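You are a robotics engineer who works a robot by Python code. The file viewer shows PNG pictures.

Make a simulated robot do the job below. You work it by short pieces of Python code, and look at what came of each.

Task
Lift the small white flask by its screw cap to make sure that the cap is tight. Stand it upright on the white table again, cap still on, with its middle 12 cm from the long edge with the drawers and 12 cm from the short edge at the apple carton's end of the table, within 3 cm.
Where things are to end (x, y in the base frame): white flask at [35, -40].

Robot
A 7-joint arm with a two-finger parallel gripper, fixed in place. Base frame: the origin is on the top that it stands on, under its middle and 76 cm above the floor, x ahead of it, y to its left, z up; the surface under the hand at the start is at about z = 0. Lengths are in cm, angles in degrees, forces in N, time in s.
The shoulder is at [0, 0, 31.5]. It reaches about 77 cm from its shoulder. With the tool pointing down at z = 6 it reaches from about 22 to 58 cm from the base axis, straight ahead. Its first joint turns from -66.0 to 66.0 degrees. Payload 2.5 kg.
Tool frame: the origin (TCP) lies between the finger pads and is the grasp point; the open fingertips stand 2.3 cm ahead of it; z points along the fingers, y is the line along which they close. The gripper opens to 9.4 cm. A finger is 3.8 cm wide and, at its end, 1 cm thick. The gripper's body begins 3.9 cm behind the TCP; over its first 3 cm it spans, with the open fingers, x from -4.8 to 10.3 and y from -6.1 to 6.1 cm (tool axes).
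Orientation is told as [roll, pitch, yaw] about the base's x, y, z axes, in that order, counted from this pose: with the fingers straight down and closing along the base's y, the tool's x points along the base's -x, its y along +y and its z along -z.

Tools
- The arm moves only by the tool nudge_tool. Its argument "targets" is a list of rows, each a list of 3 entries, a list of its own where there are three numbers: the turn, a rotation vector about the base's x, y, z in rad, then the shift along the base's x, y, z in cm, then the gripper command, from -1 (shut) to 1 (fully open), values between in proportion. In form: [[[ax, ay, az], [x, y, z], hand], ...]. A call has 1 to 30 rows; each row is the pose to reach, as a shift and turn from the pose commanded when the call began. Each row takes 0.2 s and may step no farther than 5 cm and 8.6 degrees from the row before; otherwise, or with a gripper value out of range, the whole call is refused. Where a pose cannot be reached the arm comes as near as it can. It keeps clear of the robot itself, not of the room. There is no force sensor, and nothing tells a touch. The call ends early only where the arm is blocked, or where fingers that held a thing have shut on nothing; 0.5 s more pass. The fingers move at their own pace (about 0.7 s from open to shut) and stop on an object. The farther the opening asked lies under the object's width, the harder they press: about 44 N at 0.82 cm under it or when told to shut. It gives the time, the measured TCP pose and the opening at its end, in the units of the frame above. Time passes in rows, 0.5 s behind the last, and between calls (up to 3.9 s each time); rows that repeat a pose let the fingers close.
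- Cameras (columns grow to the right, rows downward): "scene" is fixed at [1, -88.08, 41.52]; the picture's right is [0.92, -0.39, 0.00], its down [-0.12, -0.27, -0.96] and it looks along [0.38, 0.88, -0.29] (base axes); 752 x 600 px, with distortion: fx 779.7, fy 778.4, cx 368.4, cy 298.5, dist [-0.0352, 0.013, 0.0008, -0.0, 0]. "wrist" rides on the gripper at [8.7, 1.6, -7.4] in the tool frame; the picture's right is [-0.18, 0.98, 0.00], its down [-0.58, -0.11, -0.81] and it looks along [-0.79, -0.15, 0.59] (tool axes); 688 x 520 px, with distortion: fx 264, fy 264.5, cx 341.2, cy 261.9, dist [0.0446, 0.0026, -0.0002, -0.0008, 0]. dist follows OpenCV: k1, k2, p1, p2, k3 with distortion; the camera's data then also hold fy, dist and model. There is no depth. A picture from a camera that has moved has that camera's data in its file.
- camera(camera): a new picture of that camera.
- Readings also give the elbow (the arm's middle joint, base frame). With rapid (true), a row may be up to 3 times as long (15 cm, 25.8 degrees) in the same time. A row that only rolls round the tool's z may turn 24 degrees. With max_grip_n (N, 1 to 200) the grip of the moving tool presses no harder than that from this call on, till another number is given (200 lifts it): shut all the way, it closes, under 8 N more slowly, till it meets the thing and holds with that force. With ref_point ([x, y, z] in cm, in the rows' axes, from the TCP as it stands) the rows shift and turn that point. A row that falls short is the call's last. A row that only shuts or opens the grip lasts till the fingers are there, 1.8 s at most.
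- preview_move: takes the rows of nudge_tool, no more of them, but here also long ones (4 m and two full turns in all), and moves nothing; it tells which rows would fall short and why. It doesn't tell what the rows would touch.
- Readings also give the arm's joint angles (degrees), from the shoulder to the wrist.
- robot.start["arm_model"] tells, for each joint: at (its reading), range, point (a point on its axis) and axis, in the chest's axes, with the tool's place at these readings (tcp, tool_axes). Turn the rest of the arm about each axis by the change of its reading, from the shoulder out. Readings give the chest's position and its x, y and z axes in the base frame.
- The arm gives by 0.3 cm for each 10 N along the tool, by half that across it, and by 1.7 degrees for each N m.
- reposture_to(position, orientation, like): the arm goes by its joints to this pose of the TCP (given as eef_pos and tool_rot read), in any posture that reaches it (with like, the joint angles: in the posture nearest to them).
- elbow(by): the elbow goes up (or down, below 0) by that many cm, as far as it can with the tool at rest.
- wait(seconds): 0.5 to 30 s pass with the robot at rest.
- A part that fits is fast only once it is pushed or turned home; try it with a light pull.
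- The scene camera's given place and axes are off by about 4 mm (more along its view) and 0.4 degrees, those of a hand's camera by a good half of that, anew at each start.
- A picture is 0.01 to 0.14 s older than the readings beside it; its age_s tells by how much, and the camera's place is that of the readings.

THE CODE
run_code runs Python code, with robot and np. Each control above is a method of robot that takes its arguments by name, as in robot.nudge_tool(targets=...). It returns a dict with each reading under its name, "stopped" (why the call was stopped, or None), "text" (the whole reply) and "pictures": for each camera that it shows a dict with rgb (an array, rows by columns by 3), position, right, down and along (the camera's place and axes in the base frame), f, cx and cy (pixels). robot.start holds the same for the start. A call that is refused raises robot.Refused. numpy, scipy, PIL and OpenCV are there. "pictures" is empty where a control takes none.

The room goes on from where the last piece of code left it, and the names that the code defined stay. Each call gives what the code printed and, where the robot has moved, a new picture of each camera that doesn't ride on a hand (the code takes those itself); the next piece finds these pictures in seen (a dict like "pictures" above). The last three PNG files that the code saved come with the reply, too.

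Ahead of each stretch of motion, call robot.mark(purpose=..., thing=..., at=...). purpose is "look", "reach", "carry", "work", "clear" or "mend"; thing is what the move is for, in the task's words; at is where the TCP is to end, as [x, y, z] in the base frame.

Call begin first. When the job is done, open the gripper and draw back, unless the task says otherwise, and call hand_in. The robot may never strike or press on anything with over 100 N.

Request:
begin()

```text
The code runs in /workdir/runs/start0.
t: 0.0
eef_pos: [26.97, -33.81, 23.48]
tool_rot: [0.0, 0.0, 0.0]
gripper_width: 9.41
joint angles: [50.1, 30.0, -1.9, 96.1, 1.2, 53.9, -52.5]
elbow: [11.04, -13.21, 56.09]
chest position: [0.07, 0.01, 31.46]
chest axes: [[1.0, 0.0004, 0.0], [-0.0004, 1.0, 0.0], [0.0, 0.0, 1.0]]
at 0 s; pictures: scene
```

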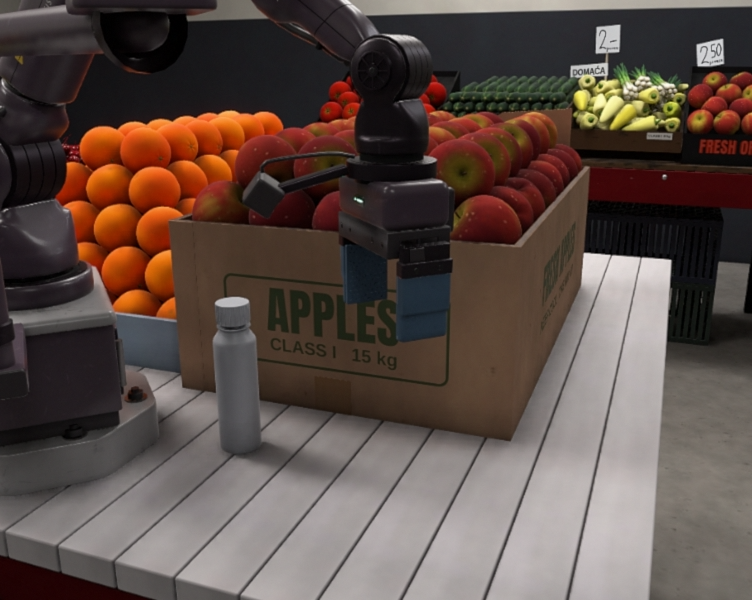

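```python
print(robot.start.keys())
for k,v in robot.start.items():
    if k not in('pictures',): print(k,v)
from PIL import Image
s=robot.camera(camera='scene'); w=robot.camera(camera='wrist')
S=s['pictures']['scene']; W=w['pictures']['wrist']
for p in (S,W): print({k:v for k,v in p.items() if k!='rgb'})
Image.fromarray(S['rgb']).resize((1504,1200),Image.LANCZOS).save('s.png')
Image.fromarray(W['rgb']).resize((1376,1040),Image.LANCZOS).save('w.png')
```

```text
dict_keys(['stopped', 'text', 't', 'eef_pos', 'tool_rot', 'gripper_width', 'joint angles', 'elbow', 'chest position', 'chest axes', 'pictures', 'arm_model'])
stopped None
text t: 0.0
eef_pos: [26.97, -33.81, 23.48]
tool_rot: [0.0, 0.0, 0.0]
gripper_width: 9.41
joint angles: [50.1, 30.0, -1.9, 96.1, 1.2, 53.9, -52.5]
elbow: [11.04, -13.21, 56.09]
chest position: [0.07, 0.01, 31.46]
chest axes: [[1.0, 0.0004, 0.0], [-0.0004, 1.0, 0.0], [0.0, 0.0, 1.0]]
t 0.0
eef_pos [26.97, -33.81, 23.48]
tool_rot [0.0, 0.0, 0.0]
gripper_width 9.41
joint angles [50.1, 30.0, -1.9, 96.1, 1.2, 53.9, -52.5]
elbow [11.04, -13.21, 56.09]
chest position [0.07, 0.01, 31.46]
chest axes [[1.0, 0.0004, 0.0], [-0.0004, 1.0, 0.0], [0.0, 0.0, 1.0]]
arm_model {'at': [50.09, 29.98, -1.91, 96.09, 1.18, 53.94, -52.46], 'range': [[-64.0, 64.0], [-84.0, 118.0], [-147.0, 147.0], [2.0, 147.0], [-164.0, 164.0], [-115.0, 115.0], [-172.0, 172.0]], 'point': [[0.0, 0.0, -11.5], [0.0, 0.0, 0.0], [2.89, -3.45, 7.8], [11.07, -13.38, 24.62], [16.83, -20.77, 21.18], [26.88, -33.84, 9.18], [26.88, -33.84, 2.78]], 'axis': [[0.0, 0.0, -1.0], [0.7671, 0.6416, 0.0], [0.3206, -0.3833, 0.8662], [0.7851, 0.6191, -0.0166], [0.4929, -0.6409, -0.5885], [0.7927, 0.6096, 0.0], [0.0001, -0.0001, -1.0]], 'slides': [False, False, False, False, False, False, False], 'tcp': [26.88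, -33.84, -7.92], 'tool_axes': [[-1.0, -0.0004, -0.0001], [-0.0004, 1.0, -0.0001], [0.0001, -0.0001, -1.0]]}
{'position': array([  1.  , -88.08,  41.52]), 'right': array([ 0.9188, -0.3947,  0.    ]), 'down': array([-0.1161, -0.2704, -0.9557]), 'along': array([ 0.3772,  0.8781, -0.2943]), 'f': 779.7, 'cx': 368.4, 'cy': 298.5, 'fy': 778.4, 'dist': array([-0.0352,  0.013 ,  0.0008, -0.    ,  0.    ]), 'model': 'radial', 'age_s': 0.073}
{'position': array([ 18.29, -32.09,  30.99]), 'right': array([ 0.1834,  0.9831, -0.    ]), 'down': array([ 0.5816, -0.1085,  0.8061]), 'along': array([ 0.7925, -0.1479, -0.5916]), 'f': 264.0, 'cx': 341.2, 'cy': 261.9, 'fy': 264.5, 'dist': array([ 0.0446,  0.0026, -0.0002, -0.0008,  0.    ]), 'model': 'radial', 'age_s': 0.039}
at 0 s; pictures: s.png, w.png
```

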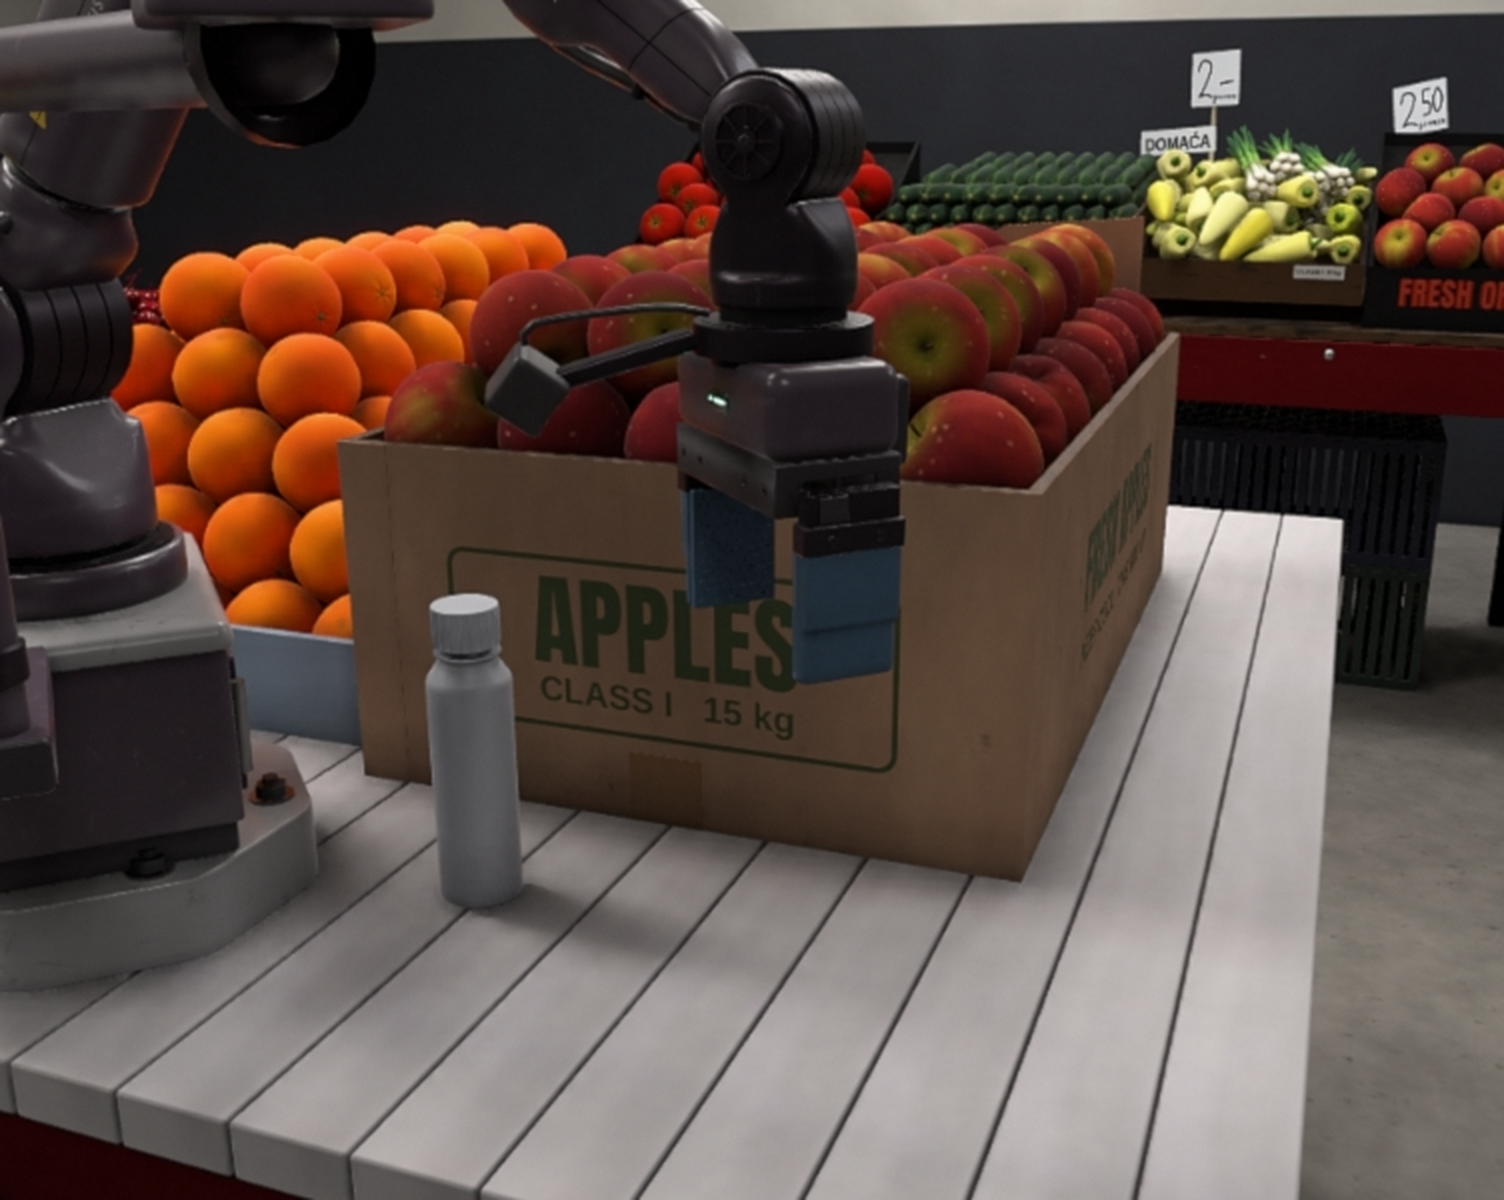

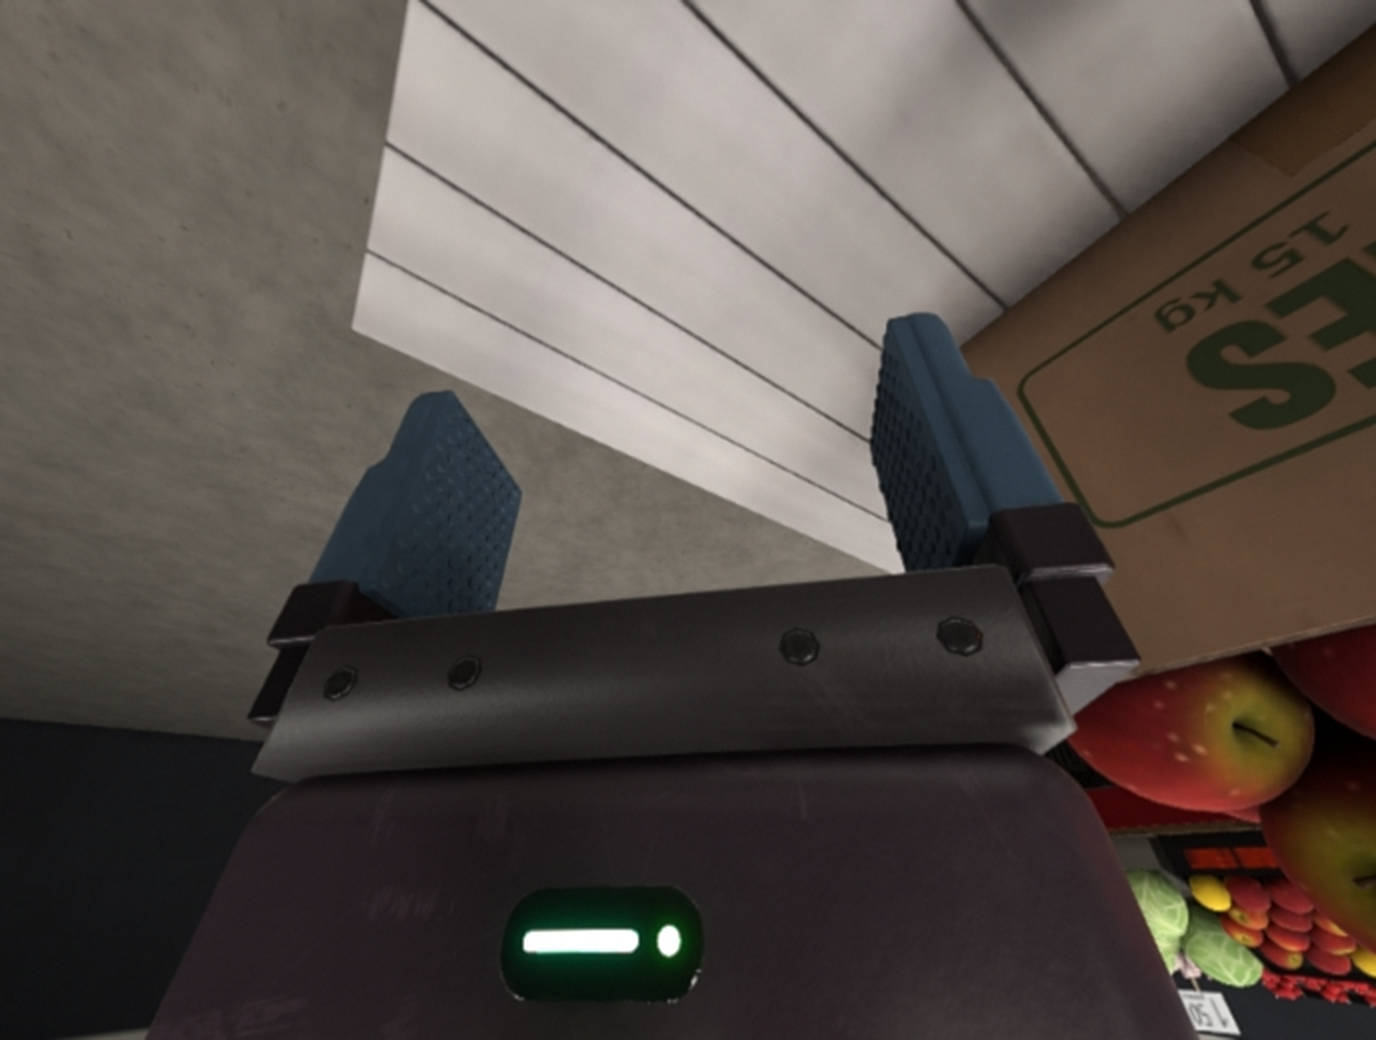

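```python
import cv2
def ray(P,u,v):
    K=np.array([[P['f'],0,P['cx']],[0,P['fy'],P['cy']],[0,0,1.]])
    x,y=cv2.undistortPoints(np.array([[[u,v]]],float),K,np.array(P['dist']))[0,0]
    d=x*P['right']+y*P['down']+P['along']; return d/np.linalg.norm(d)
def onz(P,u,v,z=0):
    d=ray(P,u,v); return P['position']+d*(z-P['position'][2])/d[2]
def proj(P,X):
    X=np.atleast_2d(X)-P['position']
    c=np.stack([X@P['right'],X@P['down'],X@P['along']],1)
    K=np.array([[P['f'],0,P['cx']],[0,P['fy'],P['cy']],[0,0,1.]])
    return cv2.projectPoints(c,np.zeros(3),np.zeros(3),K,np.array(P['dist']))[0][:,0]
np.set_printoptions(precision=2,suppress=True)
for n,uv in dict(flaskfront=(241,454),cartonL=(182,387),cartonR=(510.5,440),edge1=(670,259),edge2=(650,598),e3=(7,532),e4=(117,562),e5=(241,594),base=(158,437)).items(): print(n,onz(S,*uv))
for n,uv in dict(corner=(176,164),e1=(203,2),e2=(440,283),c1=(482,173),c2=(686,14)).items(): print(n,onz(W,*uv))
Image.fromarray(S['rgb'][280:470,180:300]).resize((720,1140),Image.BICUBIC).save('c.png')
```

```text
flaskfront [ 18.41 -12.09   0.  ]
cartonL [15.81  8.92 -0.  ]
cartonR [ 47.44 -20.99   0.  ]
edge1 [126.25  36.85   0.  ]
edge2 [ 42.64 -48.77   0.  ]
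e3 [ -5.24 -18.27   0.  ]
e4 [  3.64 -26.84   0.  ]
e5 [ 12.47 -35.16   0.  ]
base [10.62 -4.41 -0.  ]
corner [ 34.8  -56.98   0.  ]
e1 [ 21.97 -44.42   0.  ]
e2 [ 71.55 -19.79   0.  ]
c1 [ 43.45 -17.5    0.  ]
c2 [30.84 -5.17  0.  ]
at 0 s; pictures: c.png
```

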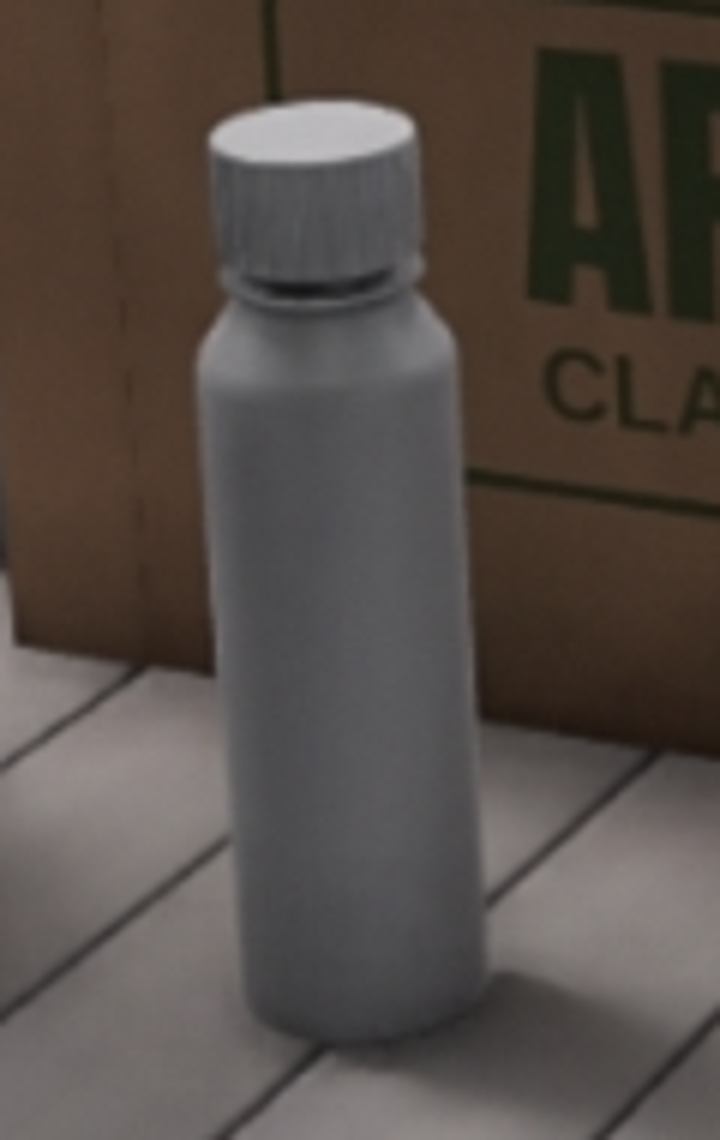

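```python
from scipy.optimize import least_squares
def c2p(x,y): return (180+(x+.5)/6-.5,280+(y+.5)/6-.5)
def circ(c,r,z,n=120):
    a=np.linspace(0,2*np.pi,n); return np.stack([c[0]+r*np.cos(a),c[1]+r*np.sin(a),np.full(n,z)],1)
f=onz(S,*c2p(368,1043)); print(f)
dh=f[:2]-S['position'][:2]; dh/=np.linalg.norm(dh)
c=f[:2]+dh*2.2; print(c)
def onvert(P,u,v,c):
    d=ray(P,u,v); n=np.append(c-P['position'][:2],0); n/=np.linalg.norm(n)
    return P['position']+d*((np.append(c,0)-P['position'])@n)/(d@n)
for n,xy in dict(top=(313,132),tl=(209,140),tr=(417,126),cbl=(217,259),cbr=(421,245),shl=(197,370),shr=(458,350),bl=(243,990),br=(490,970)).items(): print(n,onvert(S,*c2p(*xy),c))
for n,uv,cc in (('L',(170,221),(15.81,8.92)),('R',(521.5,246),(47.44,-20.99))): print(n,onvert(S,*uv,np.array(cc)))
# check the camera against the fingers
tcp=np.array(robot.start['eef_pos'])
pts=[tcp+[sx*1.9,sy*y,-2.3] for sx in(-1,1) for sy in(-1,1) for y in(4.7,5.7)]
im=cv2.resize(S['rgb'],None,fx=4,fy=4,interpolation=cv2.INTER_CUBIC)
for p in proj(S,np.array(pts)): cv2.circle(im,tuple(np.round((p+.5)*4-.5).astype(int).tolist()),3,(255,255,0),-1)
Image.fromarray(im[850:1500,1250:1950]).save('c.png')
```

```text
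[ 18.43 -11.96   0.  ]
[18.92 -9.81]
top [18.83 -9.79 16.86]
tl [17.06 -9.39 16.82]
tr [ 20.61 -10.2   16.87]
cbl [17.07 -9.39 14.59]
cbr [ 20.58 -10.2   14.64]
shl [16.62 -9.29 12.52]
shr [ 21.14 -10.32  12.6 ]
bl [16.73 -9.31  0.15]
br [ 21.2  -10.34   0.15]
L [15.88  8.91 22.35]
R [ 47.39 -20.95  22.69]
at 0 s; pictures: c.png
```

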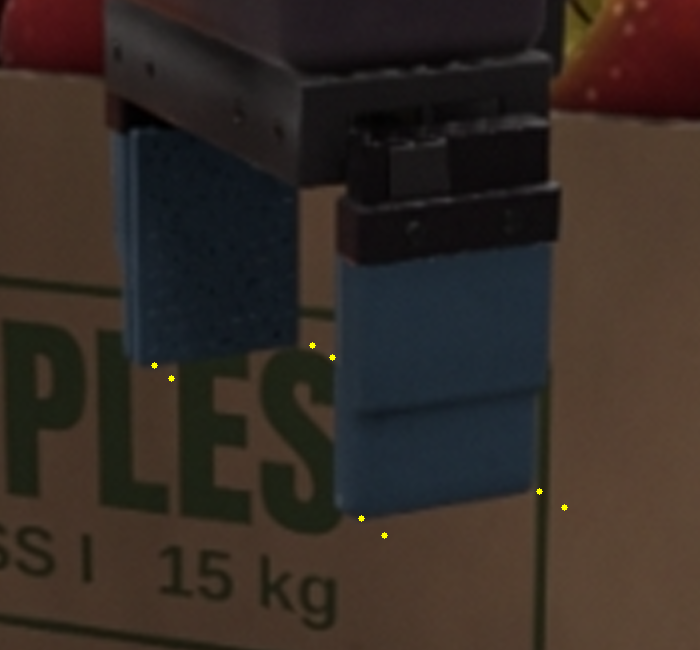

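```python
g=(255*(S['rgb'][0:520,0:400]/255.)**0.55).astype(np.uint8)
Image.fromarray(g).resize((1000,1300),Image.BICUBIC).save('c.png')
for yaw in (0,-30,-45,30,45,90,-90):
  for z in (23.5,15.7):
    r=robot.preview_move(targets=[[[0,0,np.radians(yaw)],(np.array([19.3,-11,z])-tcp).tolist(),1]])
    print(yaw,z,r['text'])
```

```text
0 23.5 every row is in reach
0 15.7 would fall short: row 1 (row 1: joint 4 at its end (1 is at the shoulder); short by 0.5 cm and 0.0 degrees; no clear posture reaches the last pose from here; it does with the tool turned by [-11.0, 11.0, 0.0] degrees about the base axes)
-30 23.5 every row is in reach
-30 15.7 would fall short: row 1 (row 1: joint 4 at its end (1 is at the shoulder); short by 0.5 cm and 0.0 degrees; no clear posture reaches the last pose from here; it does with the tool turned by [-13.0, 7.0, 0.0] degrees about the base axes)
-45 23.5 every row is in reach
-45 15.7 would fall short: row 1 (row 1: joint 4 at its end (1 is at the shoulder); short by 0.5 cm and 1.0 degrees; no clear posture reaches the last pose from here; it does with the tool turned by [-11.0, 11.0, 0.0] degrees about the base axes)
30 23.5 every row is in reach
30 15.7 would fall short: row 1 (row 1: joint 4 at its end (1 is at the shoulder); short by 0.5 cm and 0.0 degrees; no clear posture reaches the last pose from here; it does with the tool turned by [-8.0, 13.0, 0.0] degrees about the base axes)
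45 23.5 every row is in reach
45 15.7 would fall short: row 1 (row 1: joint 4 at its end (1 is at the shoulder); short by 0.5 cm and 1.0 degrees; no clear posture reaches the last pose from here; it does with the tool turned by [-11.0, 11.0, 0.0] degrees about the base axes)
90 23.5 every row is in reach
90 15.7 every row is in reach
-90 23.5 every row is in reach
-90 15.7 every row is in reach
at 0 s; pictures: scene, c.png
```

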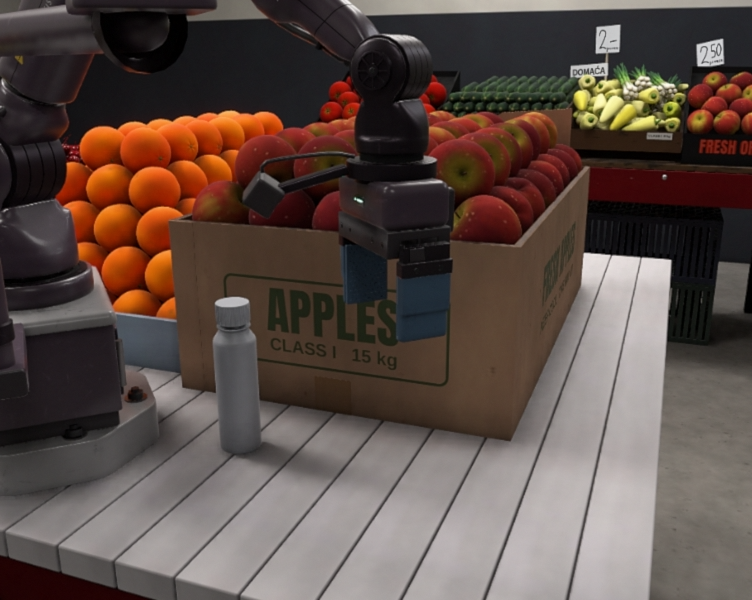

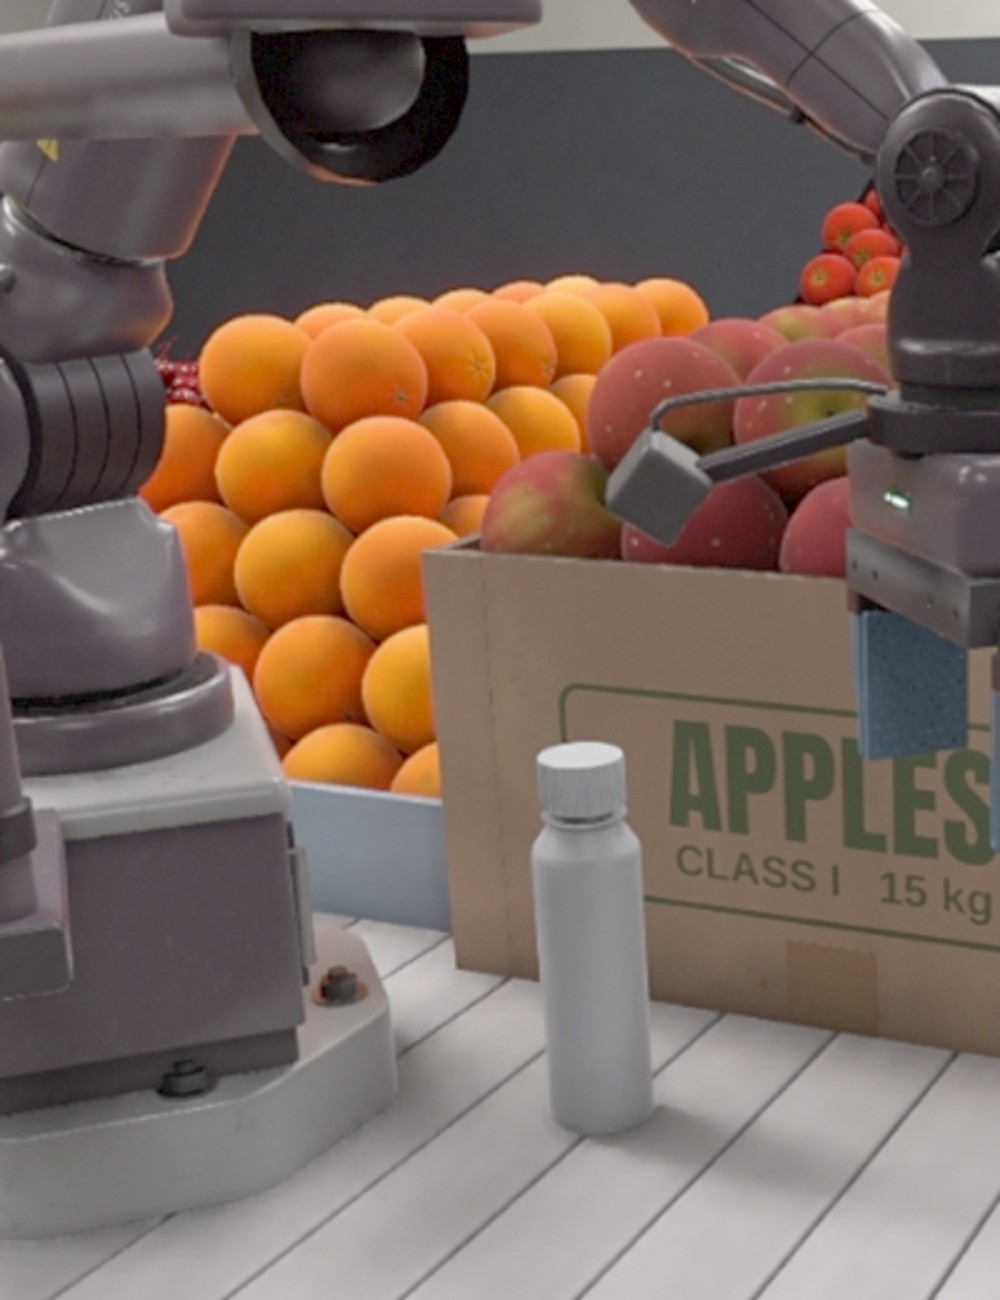

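```python
from scipy.spatial.transform import Rotation as Rot
for tilt in (5,7,10):
  Rg=Rot.from_euler('xyz',[0,tilt,-30],degrees=True)
  Rp=Rot.from_euler('xyz',[0,tilt,-45],degrees=True)
  for xy in ((19.3,-11),(18.7,-9.8)):
    T=[[Rg.as_rotvec().tolist(),(np.array([*xy,z])-tcp).tolist(),1] for z in (22,16.8,23)]
    T+=[[Rp.as_rotvec().tolist(),(np.array([35,-40,z])-tcp).tolist(),1] for z in (23,16.7,25)]
    print(tilt,xy,robot.preview_move(targets=T)['text'])
```

```text
5 (19.3, -11) every row is in reach
5 (18.7, -9.8) every row is in reach
7 (19.3, -11) every row is in reach
7 (18.7, -9.8) every row is in reach
10 (19.3, -11) every row is in reach
10 (18.7, -9.8) every row is in reach
at 0 s; pictures: scene
```

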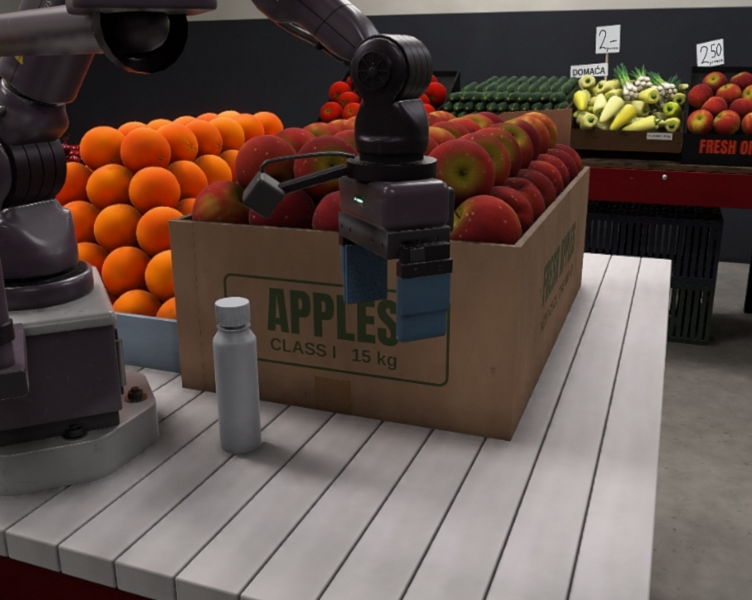

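```python
cmdP=np.array([27.0,-33.8,23.5]); cmdR=Rot.identity()
def ease(t): return t*t*(3-2*t)
def rows_to(P,R,n,hand):
    dv=(R*cmdR.inv()).as_rotvec(); dp=np.array(P)-cmdP
    return [[(dv*ease(i/n)).tolist(),(dp*ease(i/n)).tolist(),hand] for i in range(1,n+1)]
def go(rows,**k):
    global cmdP,cmdR
    r=robot.nudge_tool(targets=rows,**k)
    cmdP=cmdP+np.array(rows[-1][1]); cmdR=Rot.from_rotvec(rows[-1][0])*cmdR
    print(r['stopped'],r['text']); return r
def look():
    global S,W
    S=robot.camera(camera='scene')['pictures']['scene']; W=robot.camera(camera='wrist')['pictures']['wrist']
    Image.fromarray(W['rgb']).resize((1376,1040),Image.LANCZOS).save('w.png')
S0,W0=S,W
Rg=Rot.from_euler('xyz',[0,6,-30],degrees=True)
rows=rows_to([19.5,-11,22],Rg,10,1)
pv=robot.preview_move(targets=rows)['text']; print(pv)
if 'every row' in pv:
    robot.mark(purpose='reach',thing='screw cap of the small white flask',at=[19.5,-11,22])
    r=go(rows); look()
    print({k:v for k,v in W.items() if k!='rgb'})
```

```text
every row is in reach
None t: 2.5
eef_pos: [19.32, -10.81, 21.95]
tool_rot: [-0.1, 5.9, -30.2]
gripper_width: 9.41
joint angles: [28.5, 2.2, -0.9, 140.9, 0.1, 42.8, 0.8]
elbow: [3.39, -1.95, 61.16]
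joints allow a turn about the tool's z of: [170.0, -170.0]
chest position: [0.07, 0.01, 31.46]
chest axes: [[1.0, 0.0, 0.0], [0.0, 1.0, 0.0], [0.0, 0.0, 1.0]]
{'position': array([13.52, -5.5 , 30.25]), 'right': array([ 0.65,  0.76, -0.02]), 'down': array([ 0.52, -0.42,  0.74]), 'along': array([ 0.56, -0.49, -0.67]), 'f': 264.0, 'cx': 341.2, 'cy': 261.9, 'fy': 264.5, 'dist': array([ 0.04,  0.  , -0.  , -0.  ,  0.  ]), 'model': 'radial', 'age_s': 0.047}
at 2 s; pictures: scene, w.png
```

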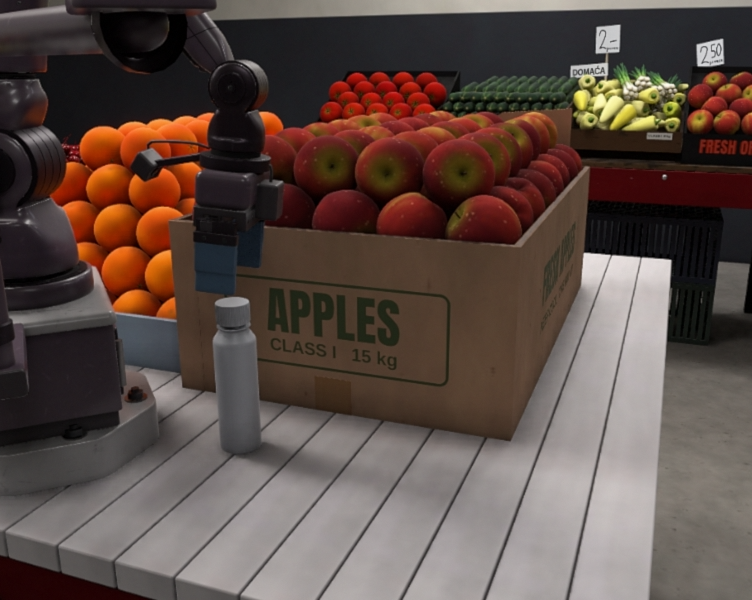

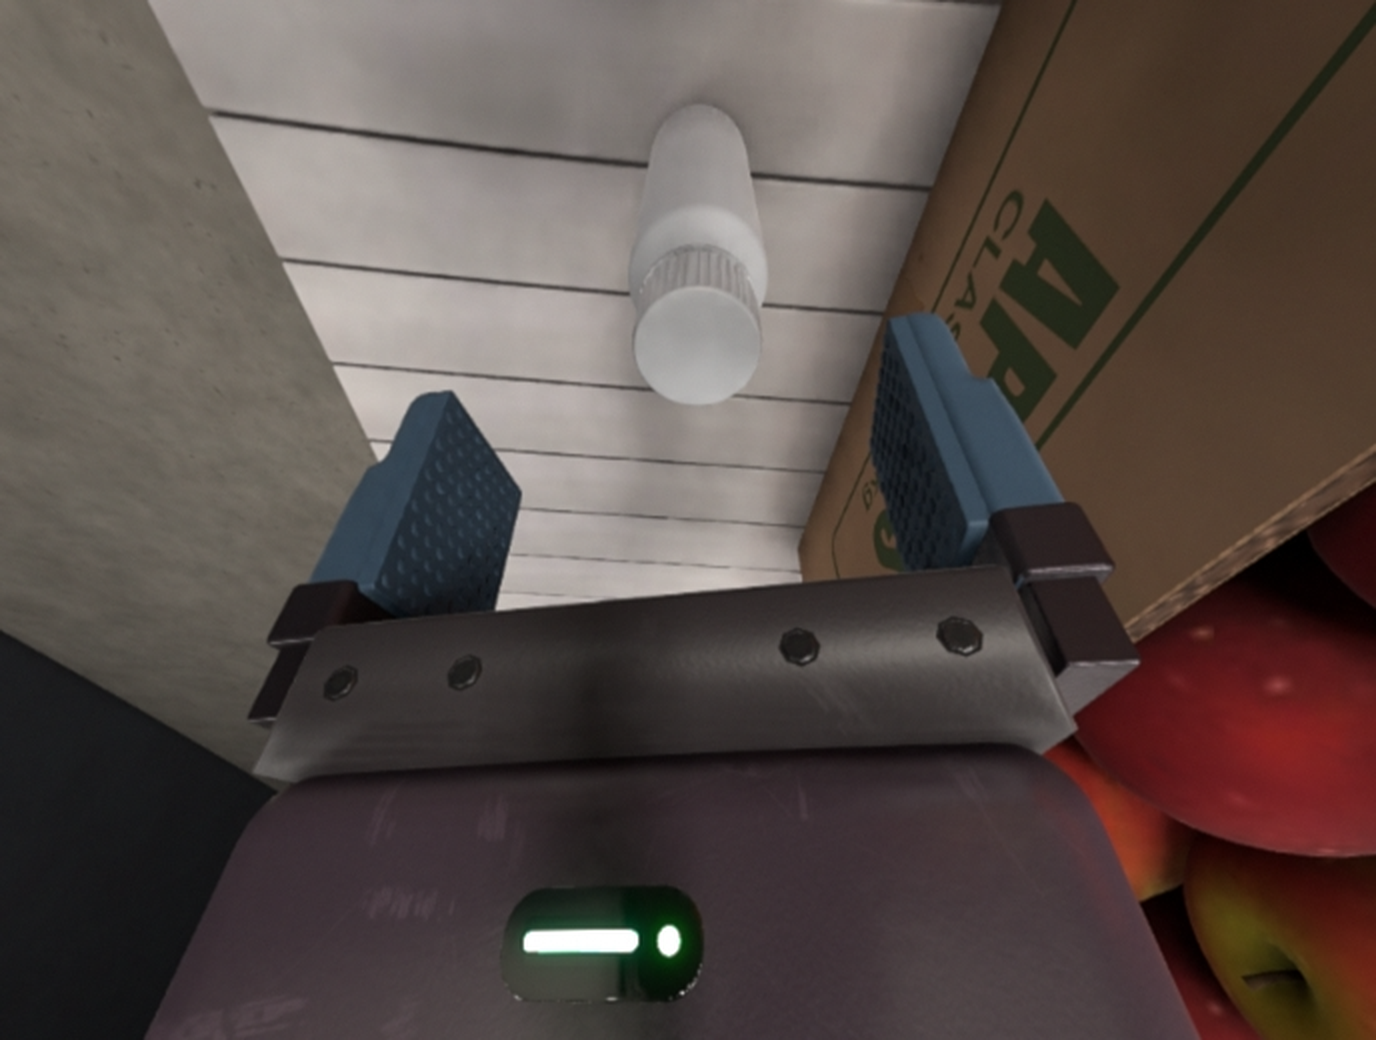

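```python
S1,W1=S,W
def tri(rs):
    A=sum(np.eye(3)-np.outer(d,d) for o,d in rs); b=sum((np.eye(3)-np.outer(d,d))@o for o,d in rs)
    X=np.linalg.solve(A,b); return X,[np.linalg.norm(np.cross(X-o,d)) for o,d in rs]
u,v=c2p(313,132)
for off in((0,0),(7,4)):
    print(tri([(S['position'],ray(S,u+off[0],v+off[1])),(W['position'],ray(W,348.5,172.3))]))
for z in(16.3,16.6,16.9):
    a,b,c_,d=[onz(W,*q,z) for q in((317,172),(380,172),(348.5,143),(348.5,202))]
    print(z,(a+b)/2,np.linalg.norm(a-b),(c_+d)/2,np.linalg.norm(c_-d))
print('foot',onz(W,350,51.5))
tcp1=np.array(r['eef_pos']); R1=Rot.from_euler('xyz',r['tool_rot'],degrees=True)
pts=np.array([tcp1+R1.apply([sx*1.9,sy*y,-2.3]) for sx in(-1,1) for sy in(-1,1) for y in(4.7,5.7)])
def over(P,pts,k,box,name):
    im=cv2.resize(P['rgb'],None,fx=k,fy=k,interpolation=cv2.INTER_CUBIC)
    im=(255*(im/255.)**0.75).astype(np.uint8)
    for p in proj(P,pts): cv2.circle(im,tuple(np.round((p+.5)*k-.5).astype(int).tolist()),2,(255,255,0),-1)
    Image.fromarray(im[box[1]*k:box[3]*k,box[0]*k:box[2]*k]).save(name)
over(S,pts,7,(170,210,290,360),'c.png'); over(W,pts,4,(190,30,500,290),'w.png')
```

```text
(array([ 18.97, -10.18,  17.08]), [np.float64(0.24707364665526876), np.float64(0.2470736466552658)])
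(array([ 19.44, -10.43,  16.54]), [np.float64(0.030591131608182397), np.float64(0.030591131608181305)])
16.3 [ 19.56 -10.51  16.3 ] 3.5954030945575677 [ 19.72 -10.64  16.3 ] 3.6594417606475087
16.6 [ 19.43 -10.4   16.6 ] 3.518082597900418 [ 19.59 -10.52  16.6 ] 3.580744088375519
16.9 [ 19.3 -10.3  16.9] 3.440762101243266 [ 19.45 -10.41  16.9 ] 3.5020464161035307
foot [17.82 -8.94  0.  ]
at 2 s; pictures: c.png, w.png
```

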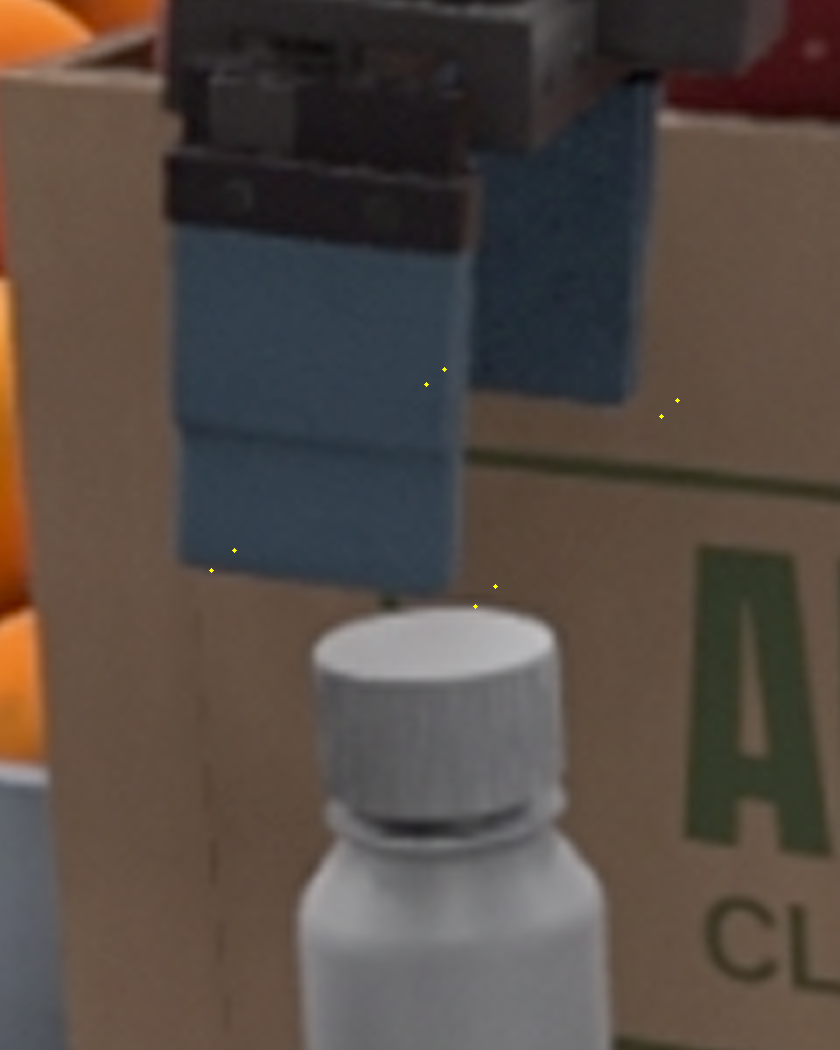

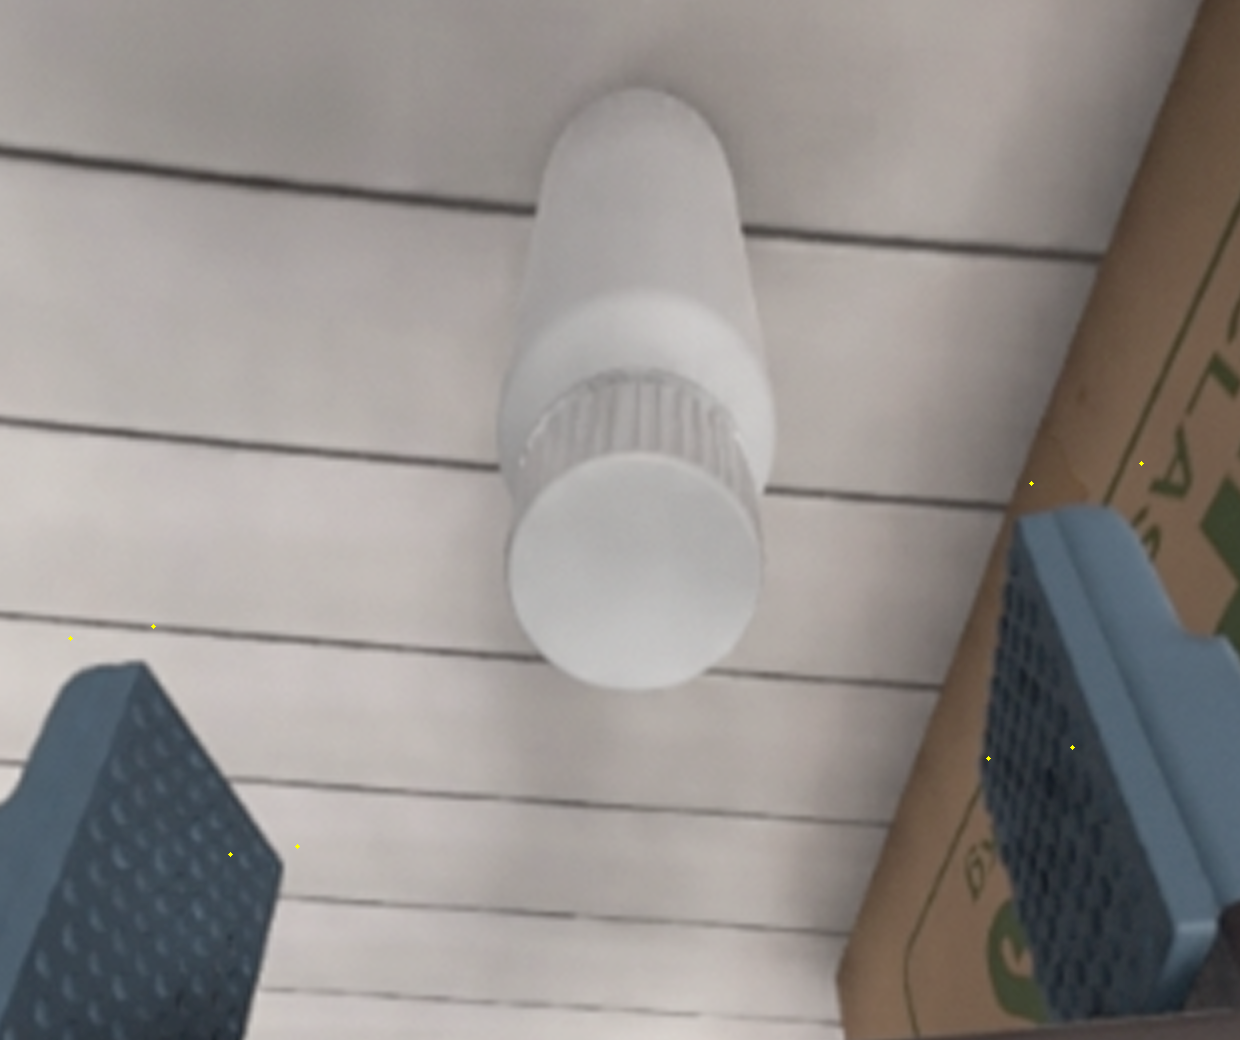

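```python
G=[19.5,-10.42,16.95]
robot.mark(purpose='reach',thing='screw cap of the small white flask',at=G)
r=go(rows_to(G,Rg,5,1)); look()
over(S,np.array([r['eef_pos']]),7,(170,240,290,380),'c.png')
```

```text
None t: 3.8
eef_pos: [19.23, -10.33, 17.0]
tool_rot: [0.0, 5.9, -30.2]
gripper_width: 9.41
joint angles: [27.8, 12.2, -0.6, 143.7, 0.5, 29.9, 1.3]
elbow: [7.92, -4.34, 60.17]
joints allow a turn about the tool's z of: [230.0, -190.0]
chest position: [0.07, 0.01, 31.46]
chest axes: [[1.0, 0.0, 0.0], [0.0, 1.0, 0.0], [0.0, 0.0, 1.0]]
at 4 s; pictures: scene, w.png, c.png
```

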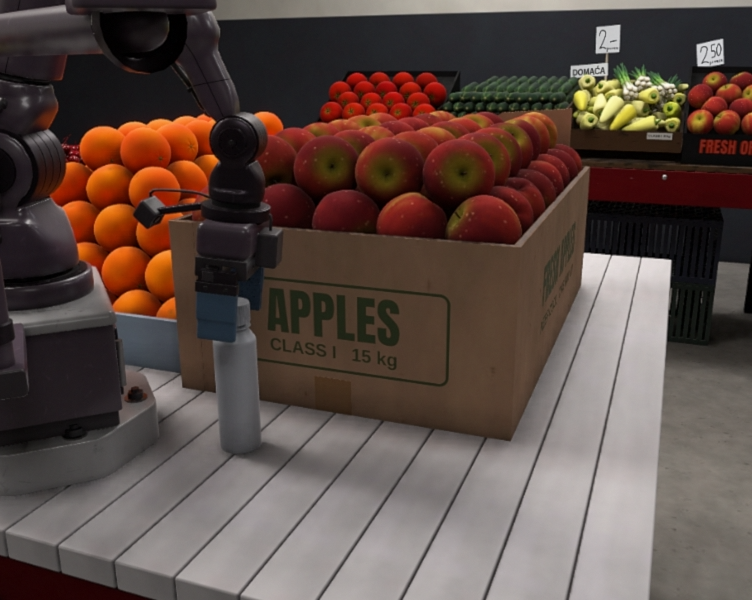

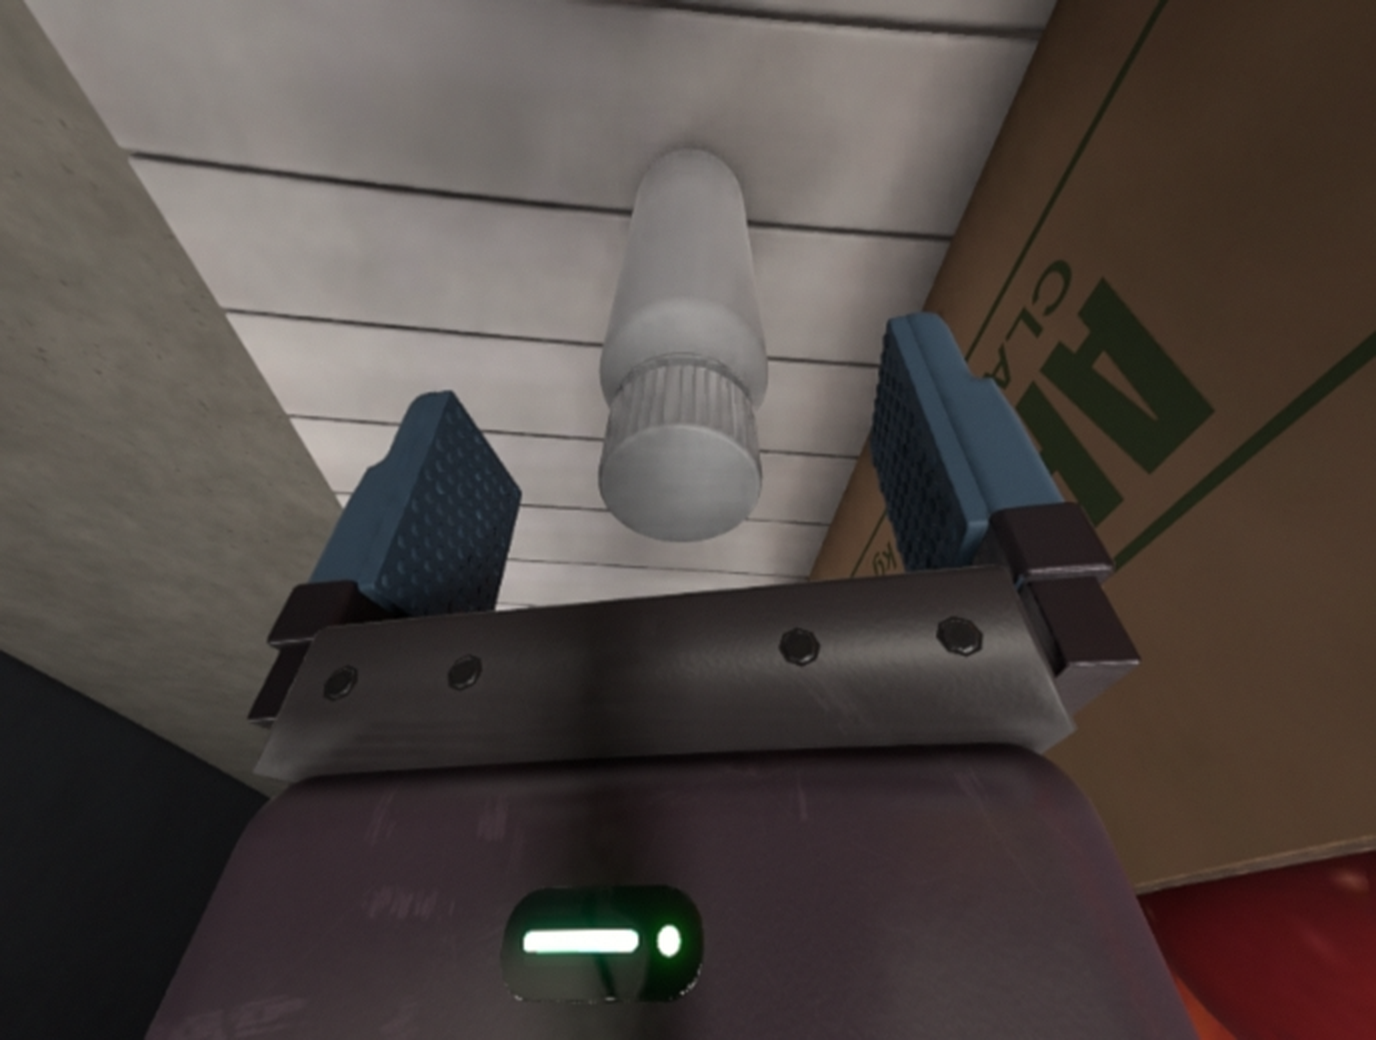

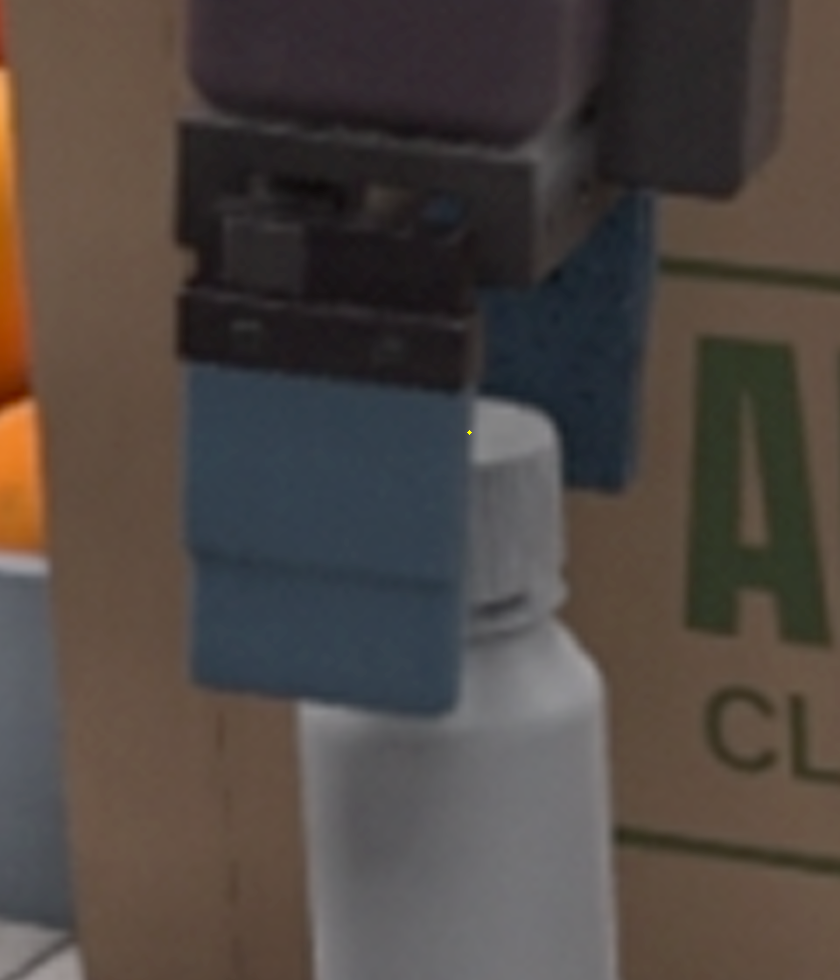

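```python
S2,W2=S,W
robot.mark(purpose='reach',thing='screw cap of the small white flask',at=G)
r=go([[[0,0,0],[0,0,0],-1]],max_grip_n=30); look(); rg=r; S3,W3=S,W
over(S,np.array([r['eef_pos']]),5,(170,240,300,470),'c.png')
```

```text
None t: 6.4
eef_pos: [19.25, -10.31, 16.98]
tool_rot: [-0.1, 5.9, -30.2]
gripper_width: 3.47
joint angles: [27.7, 12.3, -0.6, 143.7, 0.5, 29.9, 1.4]
elbow: [7.92, -4.34, 60.17]
joints allow a turn about the tool's z of: [230.0, -190.0]
chest position: [0.07, 0.01, 31.46]
chest axes: [[1.0, 0.0, 0.0], [0.0, 1.0, 0.0], [0.0, 0.0, 1.0]]
at 6 s; pictures: scene, w.png, c.png
```

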